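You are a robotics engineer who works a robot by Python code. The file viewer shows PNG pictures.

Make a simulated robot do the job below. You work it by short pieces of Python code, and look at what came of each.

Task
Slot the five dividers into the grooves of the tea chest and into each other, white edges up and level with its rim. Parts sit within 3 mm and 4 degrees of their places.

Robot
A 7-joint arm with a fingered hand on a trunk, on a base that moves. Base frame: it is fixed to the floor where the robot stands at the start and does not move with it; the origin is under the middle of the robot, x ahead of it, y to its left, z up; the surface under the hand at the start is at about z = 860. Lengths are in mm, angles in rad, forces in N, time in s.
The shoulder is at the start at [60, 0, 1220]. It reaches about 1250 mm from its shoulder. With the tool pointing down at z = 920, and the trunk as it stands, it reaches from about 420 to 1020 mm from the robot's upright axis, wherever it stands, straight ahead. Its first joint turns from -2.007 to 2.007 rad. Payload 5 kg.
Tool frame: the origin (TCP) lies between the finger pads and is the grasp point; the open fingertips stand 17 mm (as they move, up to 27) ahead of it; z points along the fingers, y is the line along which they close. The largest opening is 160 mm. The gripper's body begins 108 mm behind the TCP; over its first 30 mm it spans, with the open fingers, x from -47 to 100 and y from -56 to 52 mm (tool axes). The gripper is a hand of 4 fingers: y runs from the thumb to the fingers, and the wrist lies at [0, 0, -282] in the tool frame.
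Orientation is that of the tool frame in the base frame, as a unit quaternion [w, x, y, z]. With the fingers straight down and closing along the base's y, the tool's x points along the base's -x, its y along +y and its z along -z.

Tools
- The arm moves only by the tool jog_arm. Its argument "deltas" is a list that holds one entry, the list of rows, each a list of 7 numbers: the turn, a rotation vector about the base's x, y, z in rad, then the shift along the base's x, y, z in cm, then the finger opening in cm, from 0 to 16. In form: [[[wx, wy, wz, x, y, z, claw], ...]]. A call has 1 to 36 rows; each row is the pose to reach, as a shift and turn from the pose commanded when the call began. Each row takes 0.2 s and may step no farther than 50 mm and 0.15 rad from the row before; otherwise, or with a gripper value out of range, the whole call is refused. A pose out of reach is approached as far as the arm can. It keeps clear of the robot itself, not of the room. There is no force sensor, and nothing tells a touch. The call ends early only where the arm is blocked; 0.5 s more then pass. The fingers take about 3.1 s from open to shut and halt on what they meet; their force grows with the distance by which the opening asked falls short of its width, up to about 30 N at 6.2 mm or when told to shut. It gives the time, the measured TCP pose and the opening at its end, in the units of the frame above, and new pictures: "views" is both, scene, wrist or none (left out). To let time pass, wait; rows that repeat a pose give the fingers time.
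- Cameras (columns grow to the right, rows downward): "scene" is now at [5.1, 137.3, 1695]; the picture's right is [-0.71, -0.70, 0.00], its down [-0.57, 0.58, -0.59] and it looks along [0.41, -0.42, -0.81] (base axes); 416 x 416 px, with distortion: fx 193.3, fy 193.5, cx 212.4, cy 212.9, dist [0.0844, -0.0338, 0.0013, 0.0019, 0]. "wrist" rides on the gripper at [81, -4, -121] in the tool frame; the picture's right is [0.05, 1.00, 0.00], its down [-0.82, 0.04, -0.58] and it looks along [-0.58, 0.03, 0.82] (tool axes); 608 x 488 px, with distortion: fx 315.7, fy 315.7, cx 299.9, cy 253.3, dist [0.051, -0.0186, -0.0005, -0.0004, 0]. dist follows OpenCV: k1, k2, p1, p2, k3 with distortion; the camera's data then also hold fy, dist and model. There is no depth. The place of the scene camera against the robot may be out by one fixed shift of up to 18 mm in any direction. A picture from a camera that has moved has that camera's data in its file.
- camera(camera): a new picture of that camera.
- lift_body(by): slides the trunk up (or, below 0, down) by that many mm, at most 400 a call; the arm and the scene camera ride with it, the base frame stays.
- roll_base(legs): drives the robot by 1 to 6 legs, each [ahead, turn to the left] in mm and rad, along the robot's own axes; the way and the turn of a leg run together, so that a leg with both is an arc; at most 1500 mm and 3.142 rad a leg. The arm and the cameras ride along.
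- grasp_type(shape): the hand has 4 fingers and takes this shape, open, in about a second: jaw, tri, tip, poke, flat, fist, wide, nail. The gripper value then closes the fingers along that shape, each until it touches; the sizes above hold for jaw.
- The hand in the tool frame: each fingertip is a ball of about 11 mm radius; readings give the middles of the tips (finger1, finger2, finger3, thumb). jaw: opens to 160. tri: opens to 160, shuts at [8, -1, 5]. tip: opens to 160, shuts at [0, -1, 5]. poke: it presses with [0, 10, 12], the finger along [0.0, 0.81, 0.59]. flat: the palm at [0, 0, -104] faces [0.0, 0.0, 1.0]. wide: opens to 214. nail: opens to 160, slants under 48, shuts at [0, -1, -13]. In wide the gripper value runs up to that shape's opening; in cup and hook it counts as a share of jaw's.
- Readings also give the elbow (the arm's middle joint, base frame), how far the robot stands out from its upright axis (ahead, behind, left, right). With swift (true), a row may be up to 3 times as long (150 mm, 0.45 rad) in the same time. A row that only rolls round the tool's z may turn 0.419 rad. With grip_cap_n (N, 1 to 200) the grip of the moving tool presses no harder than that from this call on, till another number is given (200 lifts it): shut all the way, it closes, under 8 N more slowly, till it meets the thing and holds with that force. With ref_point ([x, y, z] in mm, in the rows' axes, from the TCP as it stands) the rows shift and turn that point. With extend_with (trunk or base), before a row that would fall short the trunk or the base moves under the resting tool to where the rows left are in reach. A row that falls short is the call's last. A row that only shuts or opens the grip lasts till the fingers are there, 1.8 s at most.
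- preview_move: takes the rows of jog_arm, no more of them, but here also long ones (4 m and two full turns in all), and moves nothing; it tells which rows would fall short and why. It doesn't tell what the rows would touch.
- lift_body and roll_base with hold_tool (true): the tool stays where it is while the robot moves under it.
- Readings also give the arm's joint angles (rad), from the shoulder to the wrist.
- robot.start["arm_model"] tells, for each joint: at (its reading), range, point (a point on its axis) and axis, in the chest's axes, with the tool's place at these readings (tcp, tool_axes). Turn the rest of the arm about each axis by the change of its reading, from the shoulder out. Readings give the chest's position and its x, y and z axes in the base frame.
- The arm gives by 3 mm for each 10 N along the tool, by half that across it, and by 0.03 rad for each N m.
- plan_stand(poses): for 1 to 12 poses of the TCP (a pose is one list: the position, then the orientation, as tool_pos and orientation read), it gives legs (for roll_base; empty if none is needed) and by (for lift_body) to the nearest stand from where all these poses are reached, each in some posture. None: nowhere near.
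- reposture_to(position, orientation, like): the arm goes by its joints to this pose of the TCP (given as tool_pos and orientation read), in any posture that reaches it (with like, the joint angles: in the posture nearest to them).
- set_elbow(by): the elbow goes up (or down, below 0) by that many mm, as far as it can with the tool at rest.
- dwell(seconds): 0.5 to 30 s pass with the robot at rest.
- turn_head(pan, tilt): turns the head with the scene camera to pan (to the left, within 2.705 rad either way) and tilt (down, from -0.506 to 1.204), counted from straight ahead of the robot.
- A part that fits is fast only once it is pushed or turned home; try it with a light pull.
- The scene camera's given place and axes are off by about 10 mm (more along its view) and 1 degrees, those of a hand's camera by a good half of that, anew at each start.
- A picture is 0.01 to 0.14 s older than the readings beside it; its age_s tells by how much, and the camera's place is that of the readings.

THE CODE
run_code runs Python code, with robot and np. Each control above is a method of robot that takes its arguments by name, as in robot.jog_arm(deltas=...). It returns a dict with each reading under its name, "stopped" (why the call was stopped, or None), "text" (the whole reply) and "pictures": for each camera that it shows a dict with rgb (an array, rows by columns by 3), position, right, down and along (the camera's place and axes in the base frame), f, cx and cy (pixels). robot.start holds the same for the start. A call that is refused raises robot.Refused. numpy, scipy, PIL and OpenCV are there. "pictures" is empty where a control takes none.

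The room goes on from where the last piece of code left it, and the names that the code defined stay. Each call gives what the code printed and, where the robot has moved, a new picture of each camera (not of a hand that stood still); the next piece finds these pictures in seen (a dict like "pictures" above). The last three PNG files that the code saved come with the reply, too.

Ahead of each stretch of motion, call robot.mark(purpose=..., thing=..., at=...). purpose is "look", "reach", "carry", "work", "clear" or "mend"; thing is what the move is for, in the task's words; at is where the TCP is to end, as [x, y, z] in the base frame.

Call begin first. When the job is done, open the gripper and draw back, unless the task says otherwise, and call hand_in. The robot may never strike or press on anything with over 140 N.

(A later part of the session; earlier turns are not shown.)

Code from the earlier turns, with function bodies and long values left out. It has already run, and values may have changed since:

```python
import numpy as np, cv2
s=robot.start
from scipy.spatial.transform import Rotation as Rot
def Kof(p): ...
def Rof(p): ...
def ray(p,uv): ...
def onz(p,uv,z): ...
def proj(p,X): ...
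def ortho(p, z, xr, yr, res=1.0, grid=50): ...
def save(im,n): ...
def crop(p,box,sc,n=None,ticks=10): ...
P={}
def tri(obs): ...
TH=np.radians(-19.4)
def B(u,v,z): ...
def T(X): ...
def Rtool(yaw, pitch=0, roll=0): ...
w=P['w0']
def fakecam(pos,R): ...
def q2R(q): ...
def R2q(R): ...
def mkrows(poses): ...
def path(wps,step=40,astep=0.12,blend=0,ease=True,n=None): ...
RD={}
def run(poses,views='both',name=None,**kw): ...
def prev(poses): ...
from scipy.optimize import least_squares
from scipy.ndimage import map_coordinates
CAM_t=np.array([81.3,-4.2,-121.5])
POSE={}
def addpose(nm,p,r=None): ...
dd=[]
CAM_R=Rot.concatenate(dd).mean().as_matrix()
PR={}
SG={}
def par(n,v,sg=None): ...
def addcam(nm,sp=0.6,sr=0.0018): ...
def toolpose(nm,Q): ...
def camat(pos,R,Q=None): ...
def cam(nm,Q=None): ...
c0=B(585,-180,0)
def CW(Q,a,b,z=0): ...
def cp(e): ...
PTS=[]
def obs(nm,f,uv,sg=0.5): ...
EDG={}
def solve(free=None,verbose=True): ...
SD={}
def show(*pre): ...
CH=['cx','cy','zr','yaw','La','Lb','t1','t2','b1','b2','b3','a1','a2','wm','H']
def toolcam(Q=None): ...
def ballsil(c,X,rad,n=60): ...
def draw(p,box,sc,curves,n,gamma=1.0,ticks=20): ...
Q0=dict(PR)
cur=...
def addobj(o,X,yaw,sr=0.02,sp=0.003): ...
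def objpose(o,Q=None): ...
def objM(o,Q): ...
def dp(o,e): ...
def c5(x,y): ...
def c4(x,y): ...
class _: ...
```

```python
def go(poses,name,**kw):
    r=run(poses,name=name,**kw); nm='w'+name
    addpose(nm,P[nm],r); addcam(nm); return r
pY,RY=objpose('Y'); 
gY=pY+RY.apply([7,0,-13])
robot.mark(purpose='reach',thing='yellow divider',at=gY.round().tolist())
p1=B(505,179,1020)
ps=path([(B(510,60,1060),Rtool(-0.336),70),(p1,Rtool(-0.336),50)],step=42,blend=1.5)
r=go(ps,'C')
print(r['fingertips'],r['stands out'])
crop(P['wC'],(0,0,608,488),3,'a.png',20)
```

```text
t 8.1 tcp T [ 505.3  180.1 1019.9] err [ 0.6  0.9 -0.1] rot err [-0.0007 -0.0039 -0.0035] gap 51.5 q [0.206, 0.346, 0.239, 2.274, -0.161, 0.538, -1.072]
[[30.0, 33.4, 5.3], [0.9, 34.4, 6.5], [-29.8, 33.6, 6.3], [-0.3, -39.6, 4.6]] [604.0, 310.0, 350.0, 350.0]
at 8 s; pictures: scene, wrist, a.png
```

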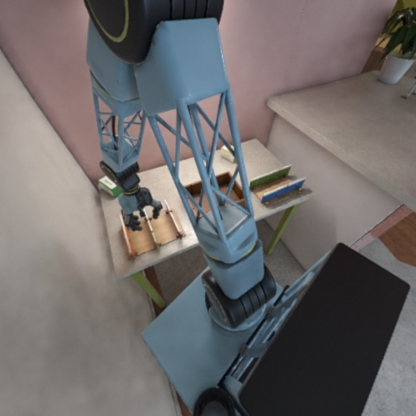

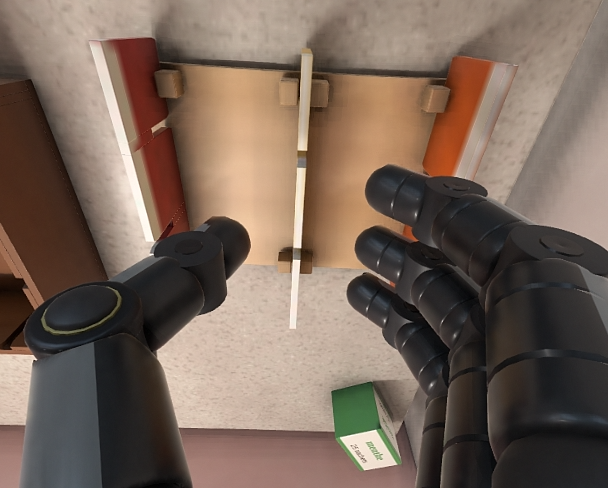

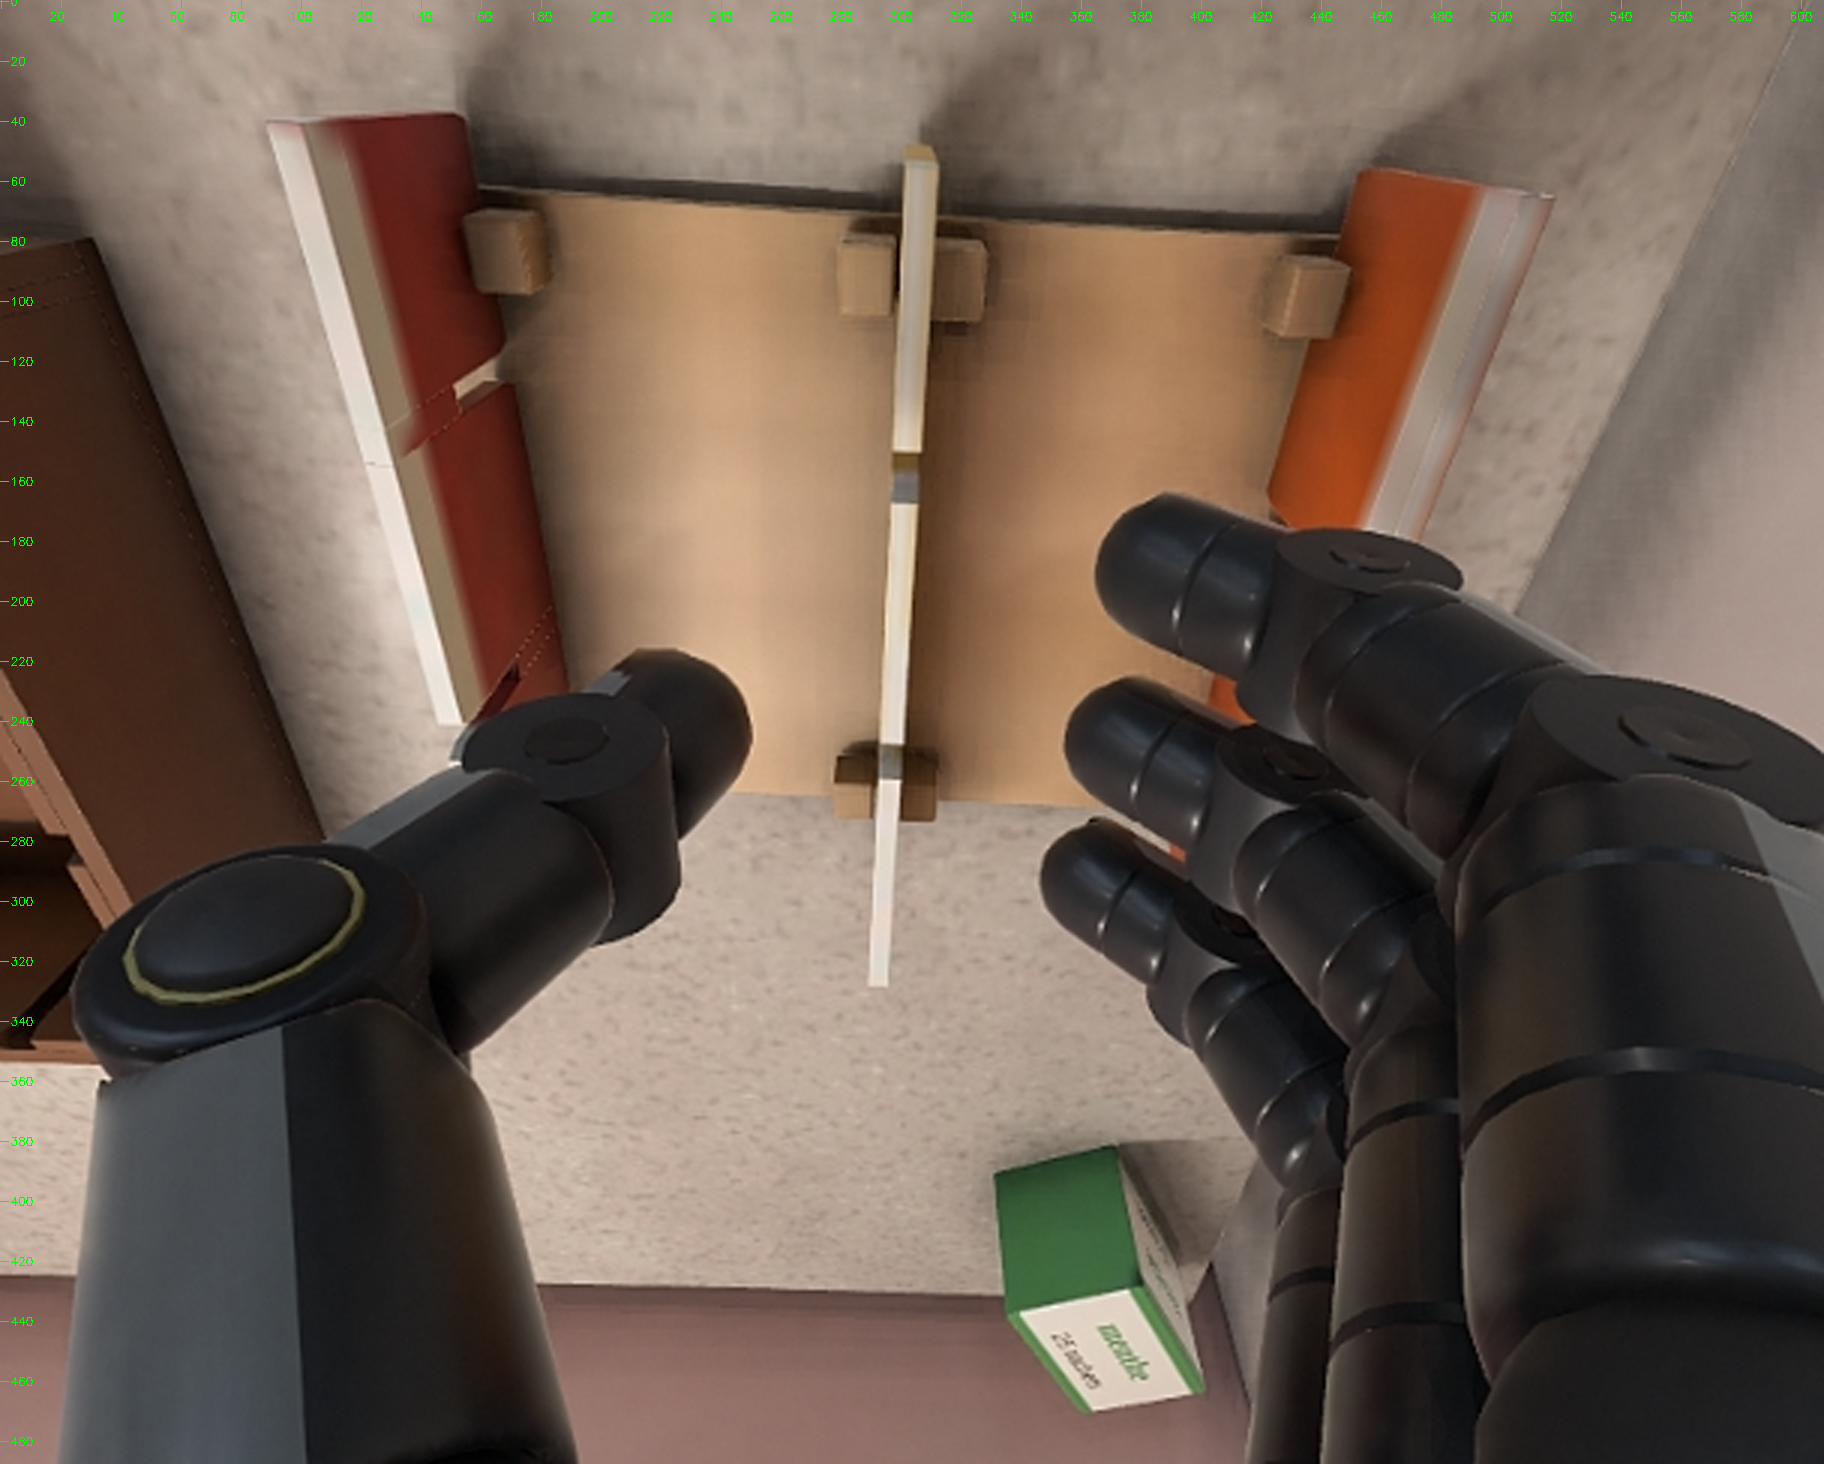

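```python
def c3(x,y): return (x/3-.5,y/3-.5)
for o,e,xy in [('Y','Ls,-t/2,0',(868,986)),('Y','Ls,t/2,0',(888,987)),('Y','a2+ws/2,0,0',(889,779)),('Y','a2-ws/2,0,0',(893,744)),('Y','a1+ws/2,0,0',(903,503)),('Y','a1-ws/2,0,0',(906,452)),('Y','-Ls,0,0',(921,160)),
  ('R','-Ls,-t/2,0',(267,121)),('R','a2-ws/2,-t/2,0',(438,724)),('O','Ls,-t/2,0',(1555,196))]: obs('wC',dp(o,e),c3(*xy),0.7)
solve(); show(*CH); show('he_'); show('Ls','Ll','h','t','ws')
tc=toolcam()
def onx(c,uv,x):
    d=ray(c,uv)[0]; return (c['position']+d*(x-c['position'][0])/d[0]).round(1)
print('DIP',onx(tc,(456,185),42),'PIP',onx(tc,(561,245),43),'thumb',onx(tc,(188,246),13),onx(tc,(81,308),15))
def seg(c,A,Bb,n=12): return proj(c,A+np.linspace(0,1,n)[:,None]*(Bb-A))
def chest_segs(Q):
    La,Lb,t1,t2,wm=[Q[k] for k in('La','Lb','t1','t2','wm')]; S=[]
    def rect(a,b,z=0): 
        c=[(-a,-b),(a,-b),(a,b),(-a,b)]; return [(CW(Q,*c[i],z),CW(Q,*c[(i+1)%4],z)) for i in range(4)]
    S+=rect(La,Lb)+rect(La-t1-t2,Lb-t1-t2)
    for sg in(-1,1):
        for k in('b1','b2','b3'):
            c=[(sg*(La-t1-t2),Q[k]-wm/2),(sg*(La-t1),Q[k]-wm/2),(sg*(La-t1),Q[k]+wm/2),(sg*(La-t1-t2),Q[k]+wm/2)]
            S+=[(CW(Q,*c[i]),CW(Q,*c[i+1])) for i in range(3)]
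        for k in('a1','a2'):
            c=[(Q[k]-wm/2,sg*(Lb-t1-t2)),(Q[k]-wm/2,sg*(Lb-t1)),(Q[k]+wm/2,sg*(Lb-t1)),(Q[k]+wm/2,sg*(Lb-t1-t2))]
            S+=[(CW(Q,*c[i]),CW(Q,*c[i+1])) for i in range(3)]
    return S
KIND=dict(Y=('Ls',['a1','a2'],[]),R=('Ls',['a2'],['a1']),O=('Ls',[],['a1','a2']),G=('Ll',['b3','b2'],['b1']),Bl=('Ll',['b2'],['b3','b1']))
def div_segs(kind,p,R,Q=None):
    Q=Q or PR; Ln,top,bot=KIND[kind]; L=Q[Ln]; t=Q['t']; h=Q['h']; ws=Q['ws']; S=[]
    xs=[-L]+[Q[k]+sg*ws/2 for k in top for sg in(-1,1)]+[L]
    for x0,x1 in zip(xs[::2],xs[1::2]):
        c=[(x0,-t/2,0),(x1,-t/2,0),(x1,t/2,0),(x0,t/2,0)]; S+=[(c[i],c[(i+1)%4]) for i in range(4)]
    for sx in(-L,L):
        for sy in(-t/2,t/2): S.append(((sx,sy,0),(sx,sy,-h)))
    for sy in(-t/2,t/2): S.append(((-L,sy,-h),(L,sy,-h)))
    return [(p+R.apply(a),p+R.apply(b)) for a,b in S]
def overlay(nm,objs,box,sc,n,gamma=1.0,extra=[],chest=True):
    c=cam(nm); cur=[(seg(c,*x),(0,255,0)) for x in chest_segs(PR)] if chest else []
    for o in objs:
        cur+=[(seg(c,*x),(0,255,255)) for x in div_segs(o.split('.')[0],*objpose(o))]
    return draw(P[nm],box,sc,cur+extra,n,gamma)
overlay('wC',['Y','R','O'],(0,20,540,370),3,'a.png',0.8)
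crop(P['wC'],(270,40,340,180),10,'b.png');crop(P['wC'],(80,25,190,170),10,'c.png')
```

```text
{'wB': 0.41, 'w0': 0.58, 'wA': 0.63, 'wC': 0.46, 'prior': 0.32}
cx=484.88±2.62, cy=-366.81±1.54, zr=939.89±1.94, yaw=-0.348±0.0025, La=114.56±0.41, Lb=149.8±0.51, t1=6.51±0.15, t2=5.25±0.16, b1=90.13±0.39, b2=15.05±0.25, b3=-55.08±0.29, a1=-51.65±0.26, a2=22.27±0.25, wm=11.15±0.19, H=84.72±1.17
he_tx=2.5±2.46, he_rx=0.0009±0.002, he_ty=-4.13±0.91, he_ry=0.004±0.0022, he_tz=0.41±1.68, he_rz=0.0007±0.0026
Ls=106.97±0.48, Ll=142.79±1.12, h=74.94±2.03, t=5.68±0.47, ws=10.89±0.36
DIP [ 42.   48.2 -15.8] PIP [ 43.   58.1 -54.6] thumb [ 13.  -48.5 -18.3] [ 15.  -67.6 -54.7]
at 8 s; pictures: a.png, b.png, c.png
```

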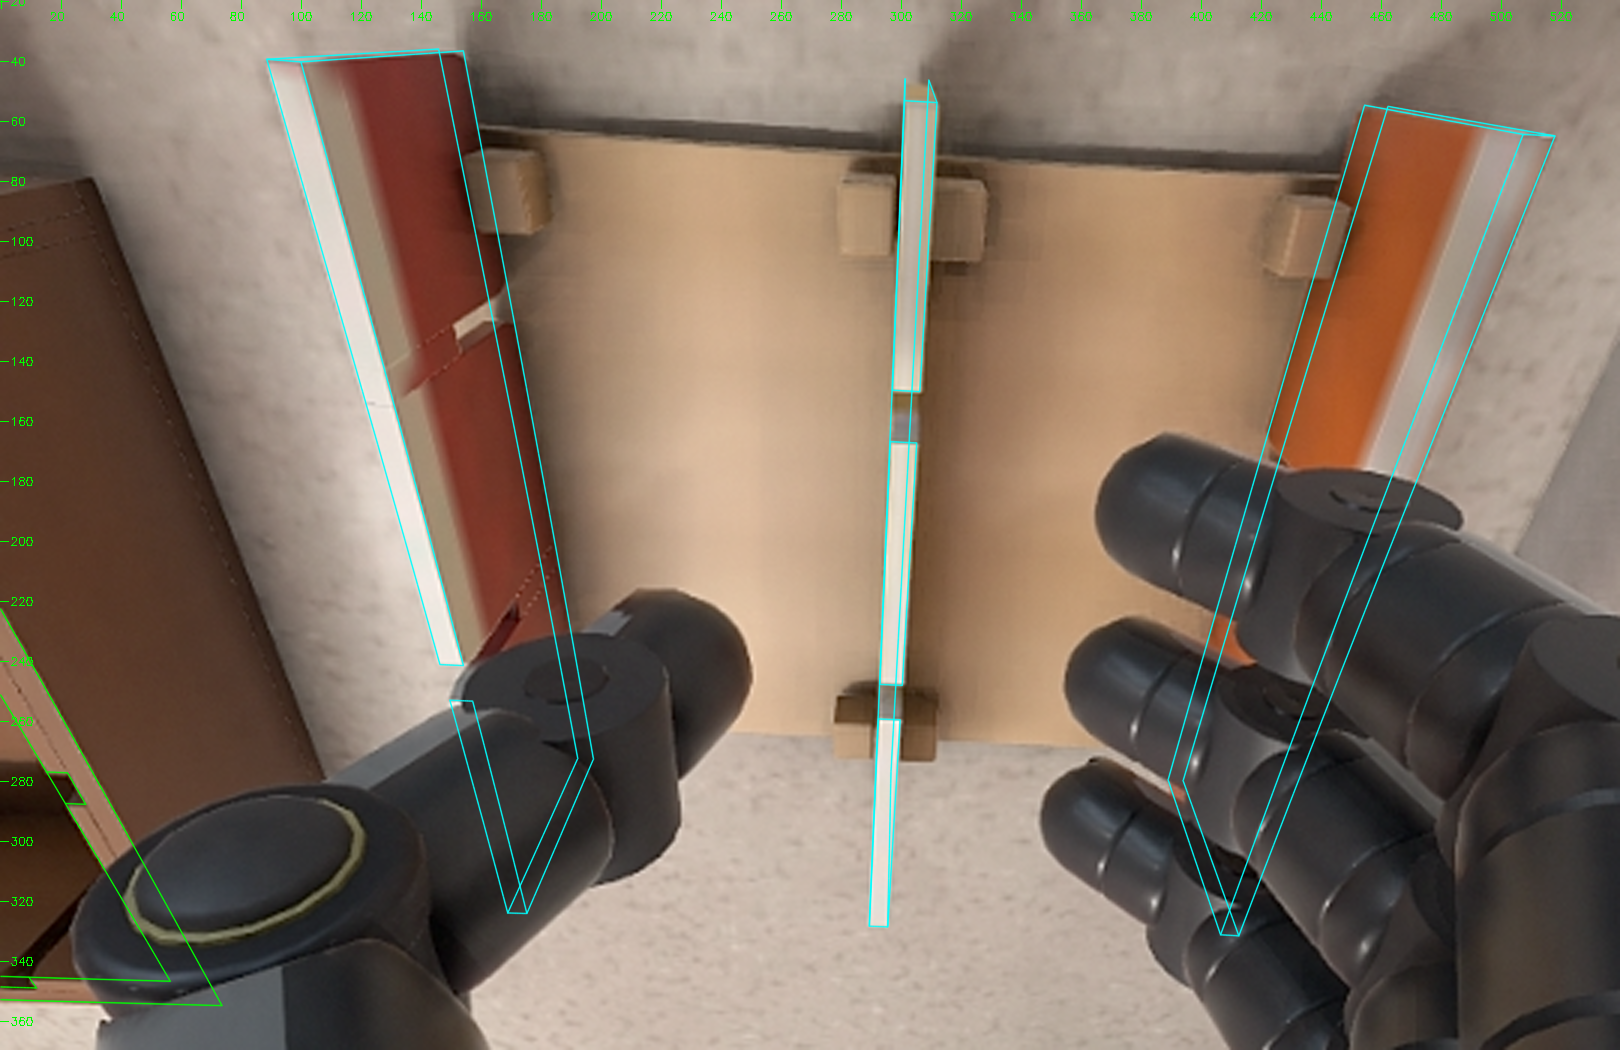

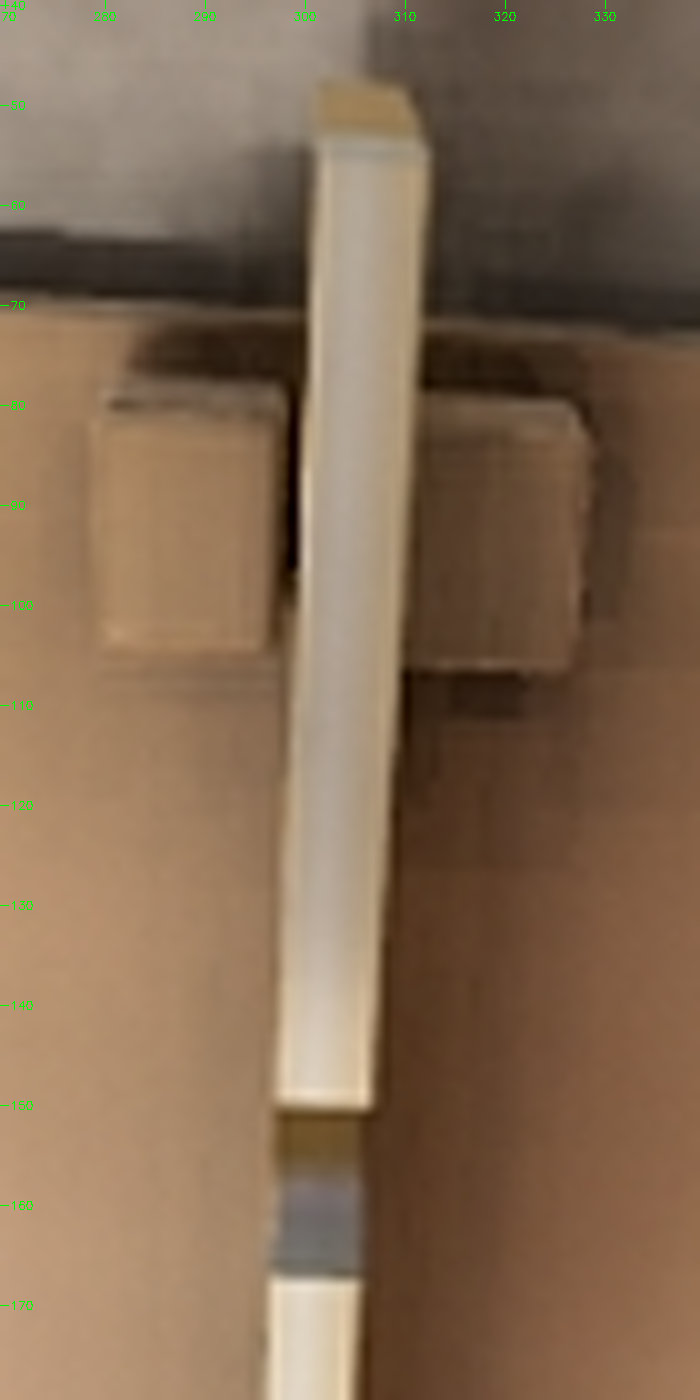

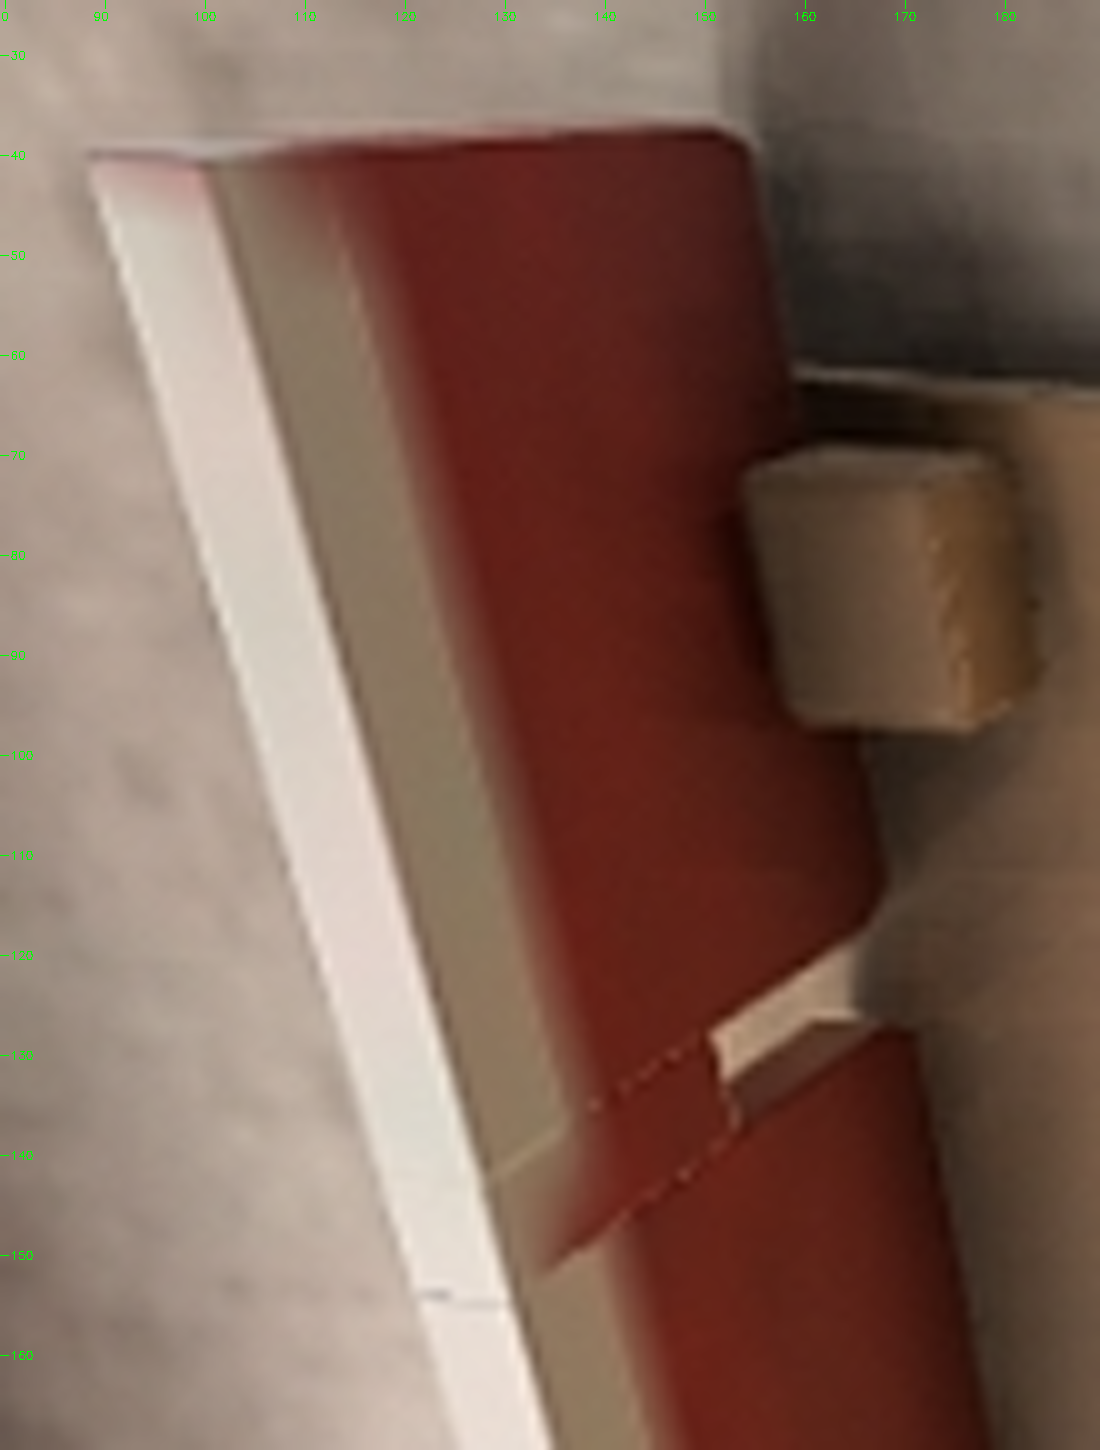

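```python
from scipy.ndimage import gaussian_filter1d
MASK={}
def polymask(polys,d=4):
    m=np.zeros((488,608),np.uint8)
    for pl in polys: cv2.fillPoly(m,[np.array(pl,np.int32)],1)
    return cv2.dilate(m,np.ones((2*d+1,2*d+1),np.uint8))>0
mopen=polymask([[(15,488),(15,330),(45,285),(48,245),(80,215),(105,209),(135,220),(142,245),(143,330),(175,380),(192,488)],[(428,488),(450,390),(446,285),(465,275),(464,240),(485,230),(488,185),(510,168),(545,172),(600,200),(608,215),(608,488)]])
for n in('w0','wA','wB'): MASK[n]=mopen
MASK['wC']=polymask([[(20,488),(24,320),(60,290),(110,278),(152,250),(170,233),(215,215),(240,220),(252,245),(228,300),(160,350),(192,488)],[(415,488),(425,395),(346,295),(354,245),(364,185),(388,163),(470,175),(520,210),(608,240),(608,488)]])
def measure(nm,key,f,rng=2.5,trim=2.0,sp=2.5,thr=7,sg=0.35,tr=(0,1),occ=None,maxn=14):
    c=cam(nm); A,Bb=f(PR); img=P[nm]['rgb'].astype(float)
    tt=np.linspace(tr[0],tr[1],400); uv=proj(c,A+tt[:,None]*(Bb-A))
    ok=(uv[:,0]>3)&(uv[:,0]<604)&(uv[:,1]>3)&(uv[:,1]<484)
    EDG.pop((nm,key),None)
    if ok.sum()<3: return 0
    tt=tt[ok]; uv=uv[ok]; L=np.r_[0,np.cumsum(np.linalg.norm(np.diff(uv,axis=0),axis=1))]
    if L[-1]<2*trim-0.5: return 0
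    n=int(min(max((L[-1]-2*trim)/sp+1,1),60)); ls=np.linspace(trim,L[-1]-trim,n) if n>1 else np.array([L[-1]/2])
    ts=np.interp(ls,L,tt); X=A+ts[:,None]*(Bb-A); uv=proj(c,X); tg=proj(c,X+(Bb-A)*1e-3)-uv; tg/=np.linalg.norm(tg,axis=1,keepdims=True); nr=np.c_[-tg[:,1],tg[:,0]]
    off=np.arange(-rng-2,rng+2.01,0.125); out=[]
    for i in range(n):
        x,y=uv[i].round().astype(int)
        if nm in MASK and MASK[nm][y,x]: continue
        if occ is not None and occ(c,X[i]): continue
        al=np.array([-1,0,1.]) if L[-1]>7 else np.array([-.4,.4])
        pts=uv[i]+off[:,None,None]*nr[i]+al[None,:,None]*tg[i]
        if nm not in SPL: 
            from scipy.ndimage import spline_filter
            SPL[nm]=[spline_filter(img[...,k],3,mode='nearest') for k in range(3)]
        pr=np.stack([map_coordinates(SPL[nm][k],[pts[...,1],pts[...,0]],order=3,mode='nearest',prefilter=False).mean(1) for k in range(3)],1)
        g=np.linalg.norm(gaussian_filter1d(pr,4.0,axis=0,order=1),axis=1)*8/np.sqrt(3)
        ins=np.abs(off)<=rng; j=np.argmax(np.where(ins,g*np.exp(-0.5*(off/(1.3*rng))**2),0))
        while 0<j<len(g)-1 and max(g[j-1],g[j+1])>g[j]: j+= 1 if g[j+1]>g[j-1] else -1
        if g[j]<thr or abs(off[j])>=rng: continue
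        d=off[j]+0.125*0.5*(g[j-1]-g[j+1])/(g[j-1]-2*g[j]+g[j+1])
        out.append((ts[i],d,i))
    if not out: return 0
    o=np.array(out)
    if len(o)>=5:
        k=np.abs(o[:,1]-np.median(o[:,1]))<1.0
        for _ in range(3):
            if k.sum()<3: break
            cf=np.polyfit(o[k,0],o[k,1],1); k=np.abs(np.polyval(cf,o[:,0])-o[:,1])<0.4
        o=o[k]
        if len(o)<2: return 0
    idx=o[:,2].astype(int)
    EDG[(nm,key)]=(nm,f,o[:,0],uv[idx]+nr[idx]*o[:,1:2],nr[idx],sg*np.sqrt(max(len(o)/5,1)))
    return len(o)
SPL={}
def ce(e1,e2): 
    a,b=cp(e1),cp(e2); return lambda Q:(a(Q),b(Q))
def de(o,e1,e2): 
    a,b=dp(o,e1),dp(o,e2); return lambda Q:(a(Q),b(Q))
par('D',76,5); par('wg',6.8,1)
def chest_edges(skipg=()):
    E={}
    for sa in '+-':
        E['oa'+sa]=ce(sa+'La,-Lb',sa+'La,Lb'); E['ob'+sa]=ce('-La,'+sa+'Lb','La,'+sa+'Lb')
        ai=sa+'(La-t1-t2)'; ao=sa+'(La-t1)'; bi=sa+'(Lb-t1-t2)'; bo=sa+'(Lb-t1)'
        xs=['-(Lb-t1-t2)','b3-wm/2','b3+wm/2','b2-wm/2','b2+wm/2','b1-wm/2','b1+wm/2','Lb-t1-t2']
        for i in range(4): E['ia%s%d'%(sa,i)]=ce(ai+','+xs[2*i],ai+','+xs[2*i+1])
        xs=['-(La-t1-t2)','a1-wm/2','a1+wm/2','a2-wm/2','a2+wm/2','La-t1-t2']
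        for i in range(3): E['ib%s%d'%(sa,i)]=ce(xs[2*i]+','+bi,xs[2*i+1]+','+bi)
        for k in('b1','b2','b3'):
            if k in skipg: continue
            E['g%s%sk'%(k,sa)]=ce(ao+','+k+'-wm/2',ao+','+k+'+wm/2')
            for sb in '+-': E['g%s%s%s'%(k,sa,sb)]=ce(ai+','+k+sb+'wm/2',ao+','+k+sb+'wm/2')
        for k in('a1','a2'):
            if k in skipg: continue
            E['g%s%sk'%(k,sa)]=ce(k+'-wm/2,'+bo,k+'+wm/2,'+bo)
            for sb in '+-': E['g%s%s%s'%(k,sa,sb)]=ce(k+sb+'wm/2,'+bi,k+sb+'wm/2,'+bo)
    return E
def chest_deep(c):
    """groove side edges on inner walls that face the camera"""
    E={}; q=c['position']-CW(PR,0,0); ca=q@[np.cos(PR['yaw']),np.sin(PR['yaw']),0]; cb=q@[-np.sin(PR['yaw']),np.cos(PR['yaw']),0]
    for sa,sg in(('+',1),('-',-1)):
        if PR['La']-12-sg*ca>60:
            for k in('b1','b2','b3'):
                for sb in '+-': E['v%s%s%s'%(k,sa,sb)]=ce(sa+'(La-t1-t2),'+k+sb+'wg/2,-14',sa+'(La-t1-t2),'+k+sb+'wg/2,-62')
        if PR['Lb']-12-sg*cb>60:
            for k in('a1','a2'):
                for sb in '+-': E['v%s%s%s'%(k,sa,sb)]=ce(k+sb+'wg/2,'+sa+'(Lb-t1-t2),-14',k+sb+'wg/2,'+sa+'(Lb-t1-t2),-62')
    return E
def div_edges(o,c,bottom=True):
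    Ln,top,bot=KIND[o.split('.')[0]]; E={}
    xs=['-'+Ln]+[k+sg+'ws/2' for k in top for sg in '-+']+[Ln]
    p,R=objpose(o); q=R.inv().apply(c['position']-p)
    for i,(x0,x1) in enumerate(zip(xs[::2],xs[1::2])):
        for sy,sg in(('+',1),('-',-1)):
            if 0<sg*q[1]-PR['t']/2<25 and sg*q[1]-PR['t']/2>0.5: continue
            E['%s t%d%s'%(o,i,sy)]=de(o,x0+','+sy+'t/2,0',x1+','+sy+'t/2,0')
        E['%s e%d0'%(o,i)]=de(o,x0+',-t/2,0',x0+',t/2,0'); E['%s e%d1'%(o,i)]=de(o,x1+',-t/2,0',x1+',t/2,0')
    if abs(q[1])>40 and bottom:
        sy='+' if q[1]>0 else '-'; oy='-' if q[1]>0 else '+'
        E[o+' bot']=de(o,'-'+Ln+'+5,'+sy+'t/2,-h',Ln+'-5,'+sy+'t/2,-h')
        for sx,sg in(('+',1),('-',-1)):
            y=sy if sg*q[0]<PR[Ln] else oy
            E[o+' end'+sx]=de(o,sx+Ln+','+y+'t/2,-14',sx+Ln+','+y+'t/2,-h+12')
    return E
def meas(nm,E,**kw): return sum(measure(nm,k,f,**kw) for k,f in E.items())
def showedges(nm,box,sc,n,gamma=0.8):
    c=cam(nm); cur=[]
    for (m,k),(_,f,ts,uv,nr,sg) in EDG.items():
        if m!=nm: continue
        A,Bb=f(PR); e=((proj(c,A+ts[:,None]*(Bb-A))-uv)*nr).sum(1)
        cur+=[(u[None],(0,255,0) if abs(x)<0.4 else (255,255,0) if abs(x)<0.8 else (255,0,255)) for u,x in zip(uv,e)]
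    return draw(P[nm],box,sc,cur,n,gamma)
def allmeas(rng):
    for nm in('w0','wA','wB','wC'): meas(nm,chest_edges(),rng=rng)
    meas('wB',chest_deep(cam('wB')),rng=rng,thr=4)
    for nm,os_ in(('w0',['Y','R','O']),('wC',['Y','R','O']),('wA',['G','Bl']),('wB',['R'])):
        for o in os_: meas(nm,div_edges(o,cam(nm)),rng=rng)
PTS[:]=[(a,b,c_,d*2) for a,b,c_,d in PTS]
import time; t0=time.time()
allmeas(2.2); solve(); allmeas(1.5); solve(); print(time.time()-t0)
show(*CH,'wg'); show('he_'); show('Ls','Ll','h','t','ws')
for o in ['Y','R','O','G','Bl']: show(o+'_'); print('   T',T(objpose(o)[0]).round(1))
showedges('wB',(50,20,608,340),3,'a.png');showedges('wC',(0,20,540,370),3,'b.png');showedges('wA',(80,20,608,320),3,'c.png')
```

```text
{'wB': 0.28, 'w0': 0.36, 'wA': 0.47, 'wC': 0.27, 'w0e': 0.38, 'wAe': 0.24, 'wBe': 0.26, 'wCe': 0.4, 'prior': 0.54}
{'wB': 0.28, 'w0': 0.37, 'wA': 0.46, 'wC': 0.28, 'wCe': 0.43, 'w0e': 0.33, 'wAe': 0.19, 'wBe': 0.26, 'prior': 0.58}
18.978269338607788
cx=483.75±1.9, cy=-366.46±1.27, zr=939.37±1.39, yaw=-0.349±0.0018, La=114.6±0.25, Lb=149.62±0.32, t1=6.39±0.06, t2=5.18±0.05, b1=89.87±0.22, b2=14.8±0.11, b3=-55.07±0.15, a1=-51.86±0.13, a2=22.13±0.1, wm=11.29±0.1, H=84.6±1.58, wg=7.04±0.1
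he_tx=3.85±1.79, he_rx=-0.0001±0.0013, he_ty=-4.4±0.91, he_ry=0.0045±0.0014, he_tz=0.79±1.43, he_rz=0.0013±0.0019
Ls=107.16±0.26, Ll=141.6±0.75, h=74.73±0.27, t=5.97±0.05, ws=10.84±0.15
Y_x=565.91±1.83, Y_y=-13.19±1.11, Y_z=941.28±1.42, Y_yaw=-0.34±0.002, Y_roll=0.0023±0.0031, Y_pit=0.0047±0.0026
   T [538.2 175.5 941.3]
R_x=530.27±1.84, R_y=-117.03±1.1, R_z=939.94±1.4, R_yaw=-0.3372±0.0022, R_roll=0.0032±0.002, R_pit=-0.0068±0.0024
   T [539.   65.7 939.9]
O_x=603.46±1.92, O_y=90.81±1.37, O_z=939.59±1.77, O_yaw=2.803±0.0028, O_roll=-0.0019±0.0039, O_pit=-0.003±0.0024
   T [539.  286.1 939.6]
G_x=356.38±2.07, G_y=-712.34±2.06, G_z=940.11±1.54, G_yaw=1.2422±0.0028, G_roll=0.0033±0.005, G_pit=0.0003±0.0022
   T [ 572.8 -553.5  940.1]
Bl_x=242.64±1.78, Bl_y=-674.04±1.92, Bl_z=940.95±1.54, Bl_yaw=-1.896±0.0022, Bl_roll=-0.0036±0.0034, Bl_pit=0.002±0.0024
   T [ 452.8 -555.2  940.9]
at 8 s; pictures: a.png, b.png, c.png
```

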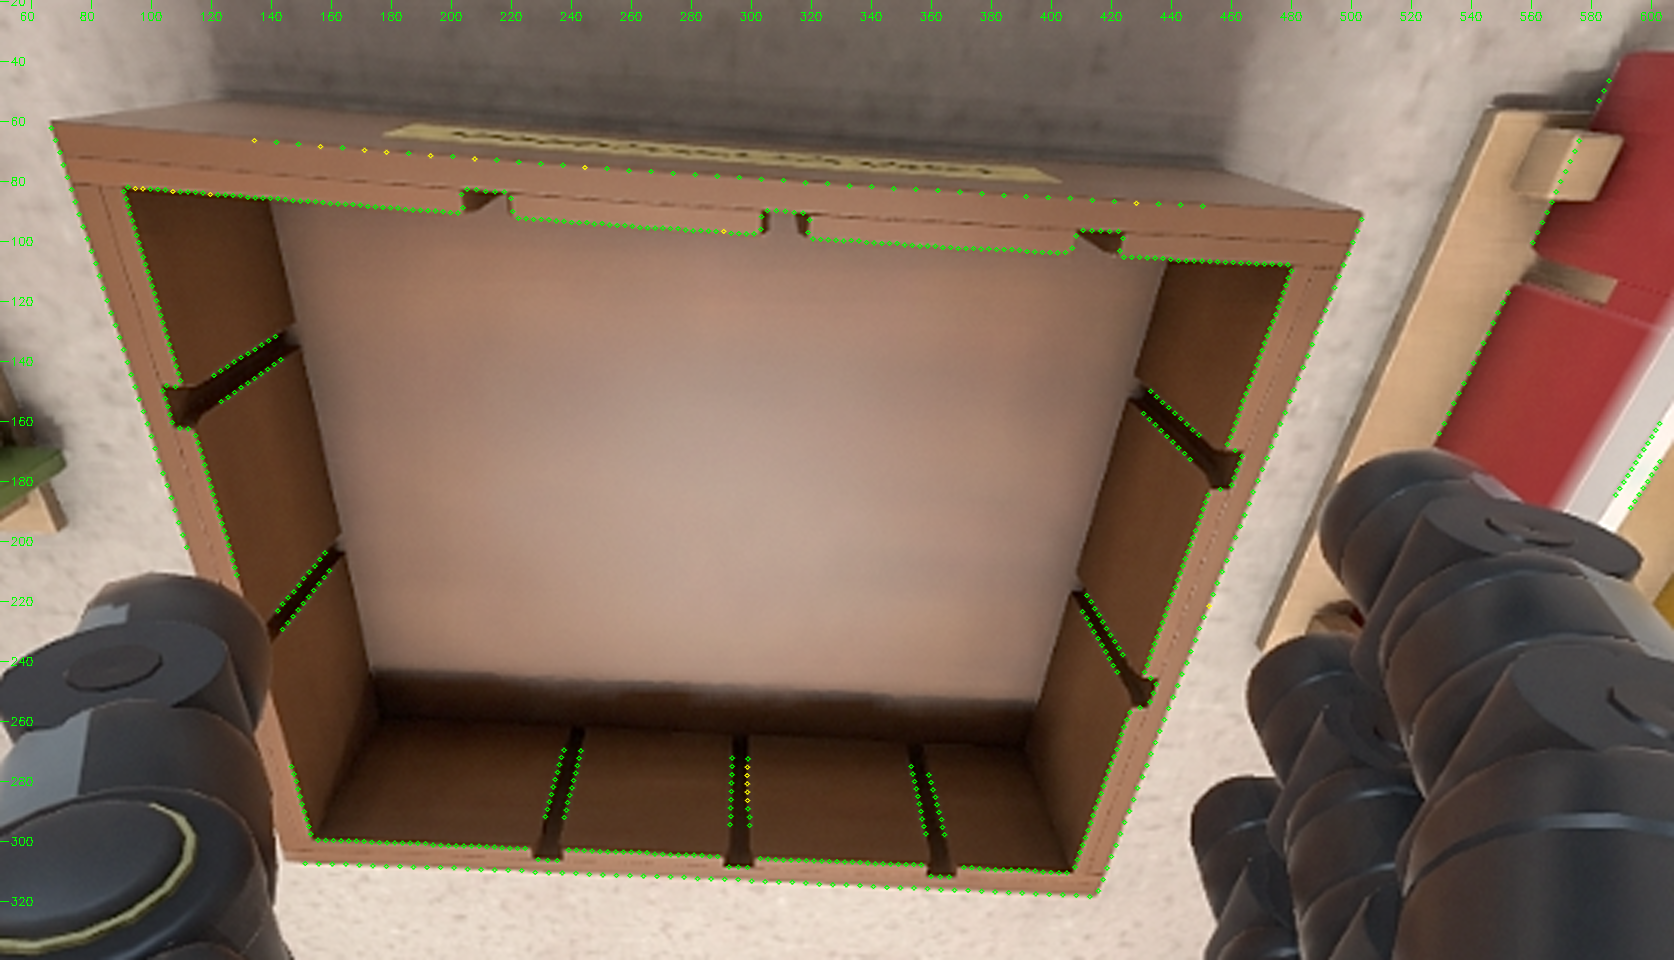

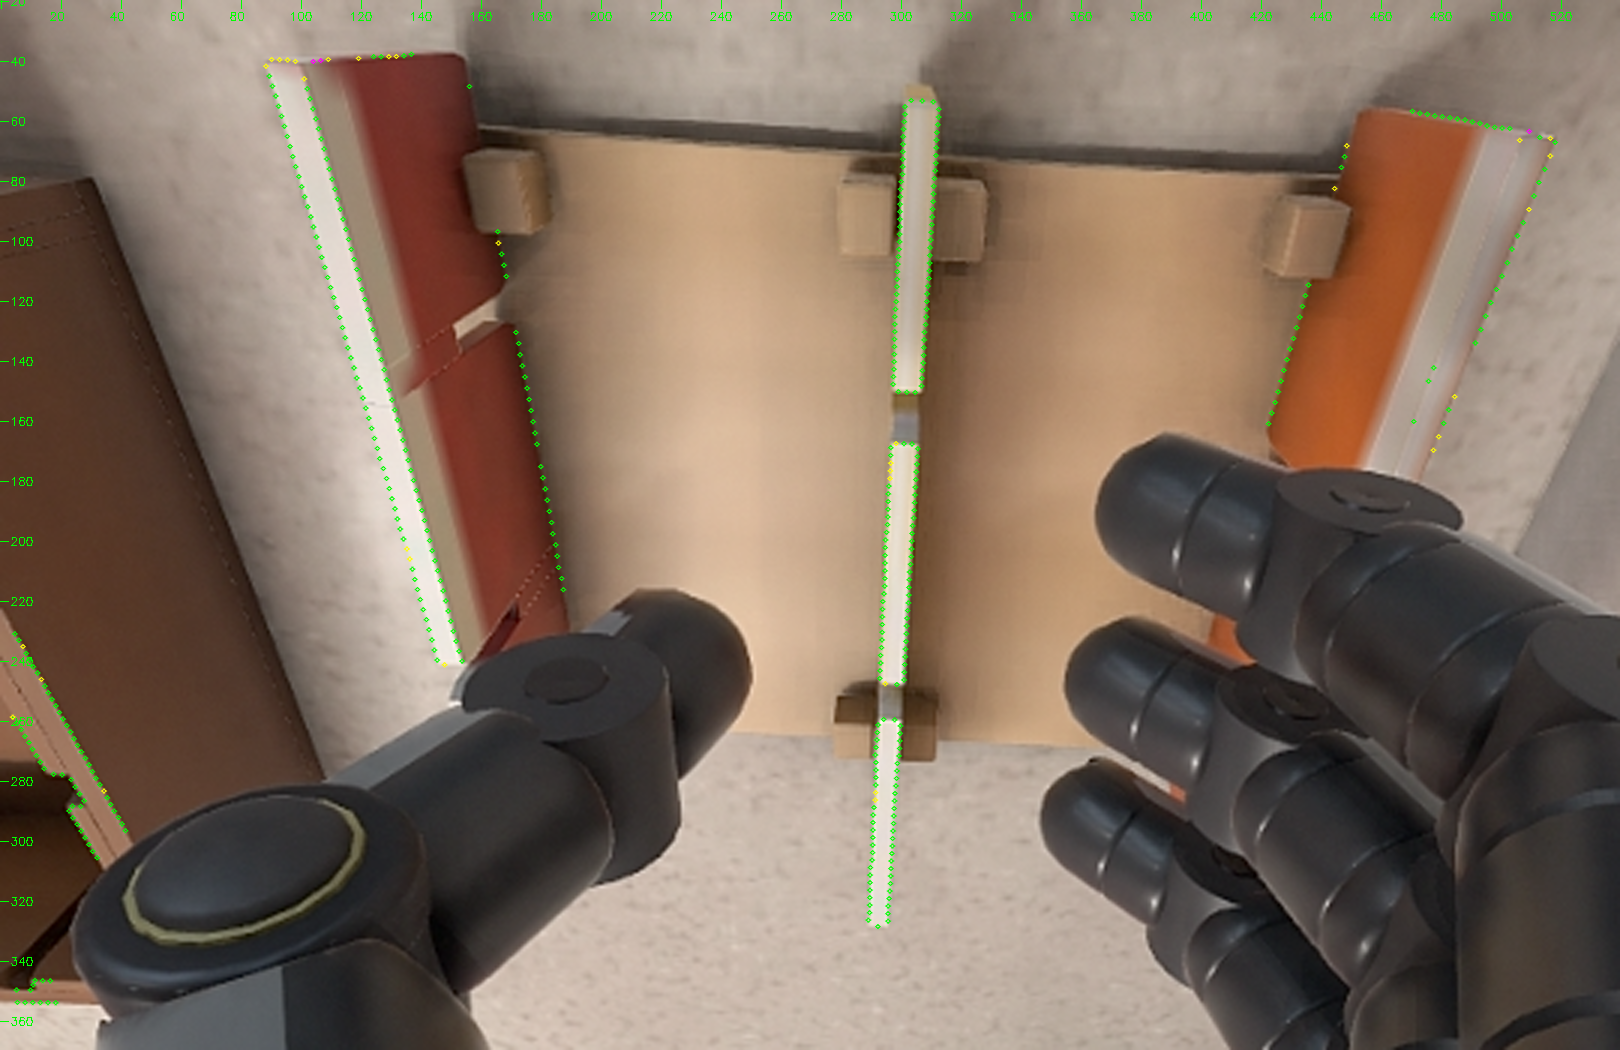

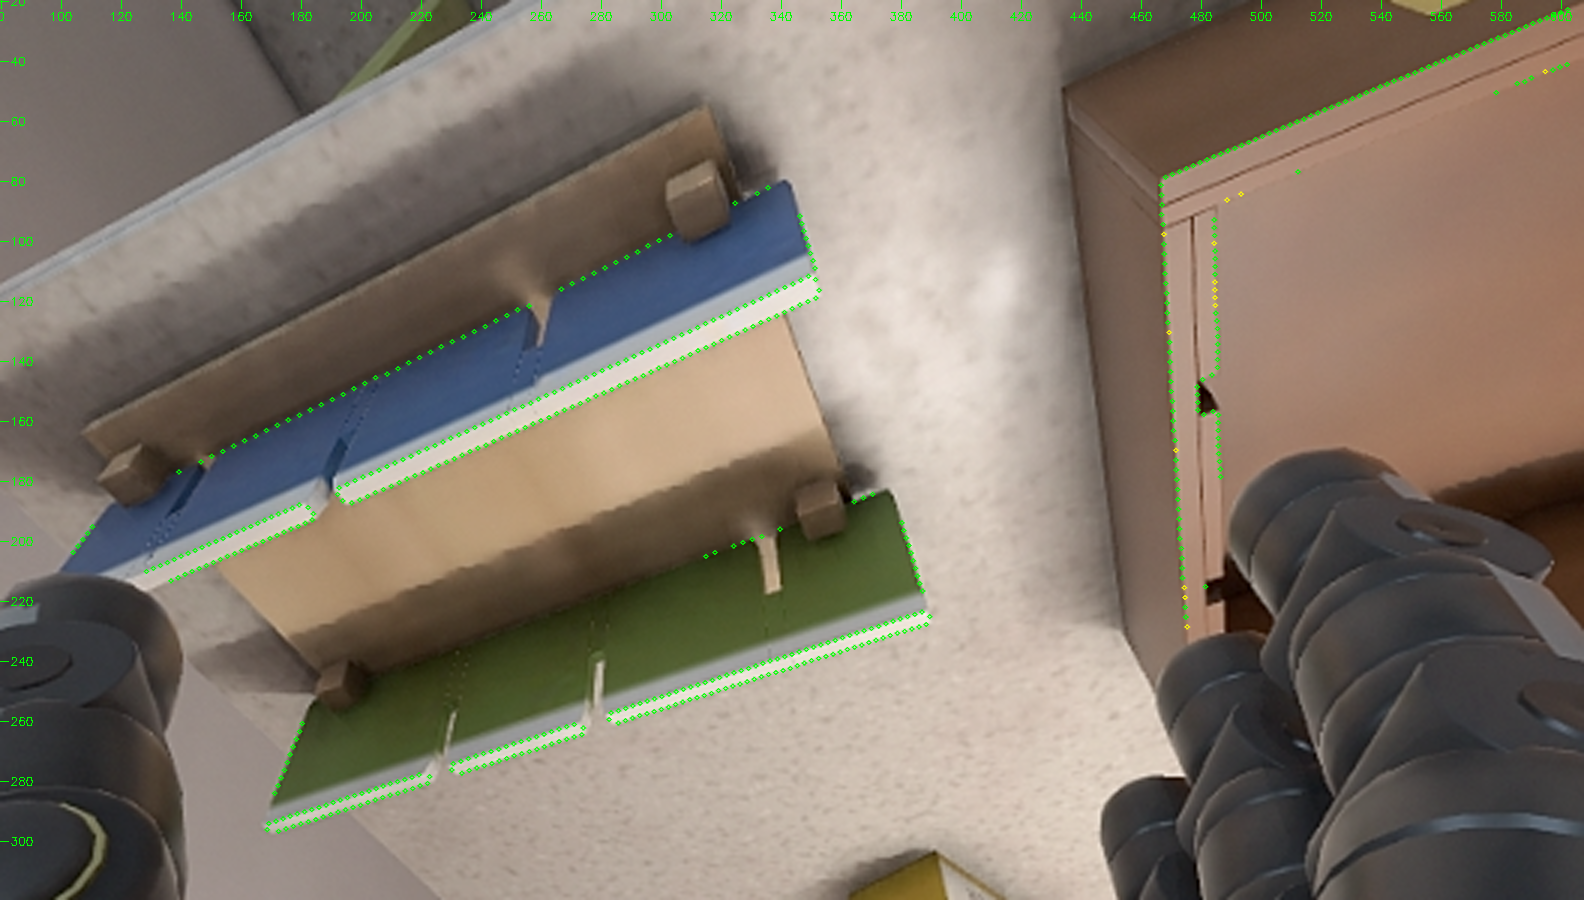

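```python
tc=toolcam(); ft=RD['C']['fingertips']
for X,uv,sg in zip(ft,[(364.5,191),(354.3,246),(346.6,293),(250.3,244)],[1,1,1,-1]):
    d=ray(tc,uv)[0]; o=tc['position']; k=(np.array(X)-o)@d; q=o+k*d
    print(X,'closest',q.round(1),'gap to centre',round(X[1]-q[1],1))
def grasp_pose(o,along,depth=15,flip=False):
    p,R=objpose(o); yaw=PR[o+'_yaw']+(np.pi if flip else 0)
    Rt=Rtool(yaw); X=p+R.apply([along,0,0]); X[2]=940.2-depth
    return X-Rt.apply([0,-1,5]),Rt
gp,gR=grasp_pose('Y',7); print(gp,T(gp))
```

```text
[30.0, 33.4, 5.3] closest [29.7 22.2  7.8] gap to centre 11.2
[0.9, 34.4, 6.5] closest [ 0.2 22.4  8.9] gap to centre 12.0
[-29.8, 33.6, 6.3] closest [-30.4  22.7   8.4] gap to centre 10.9
[-0.3, -39.6, 4.6] closest [  0.3 -28.4   6.7] gap to centre -11.2
[572.84307114 -14.58044116 930.2       ] [545.16161999 176.52360043 930.2       ]
at 8 s; pictures: none, as the robot has not moved
```

```python
robot.mark(purpose='reach',thing='yellow divider',at=gp.round().tolist())
ps=path([(gp+[0,0,32],gR,34),(gp,gR,24)],step=26,blend=0.8)
ps+=[(gp,gR,0)]
r=go(ps,'D')
print(r['fingertips'])
crop(P['wD'],(0,0,608,488),3,'a.png',20)
```

```text
t 11.2 tcp T [544.2 178.3 930.6] err [-0.3  2.   0.4] rot err [ 0.002  -0.0003 -0.0018] gap 2.9 q [0.175, 0.557, 0.173, 2.203, -0.234, 0.396, -1.042]
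[[30.1, 9.5, 5.8], [0.8, 10.3, 6.5], [-30.6, 10.0, 6.1], [-0.3, -12.9, 2.8]]
at 11 s; pictures: scene, wrist, a.png
```

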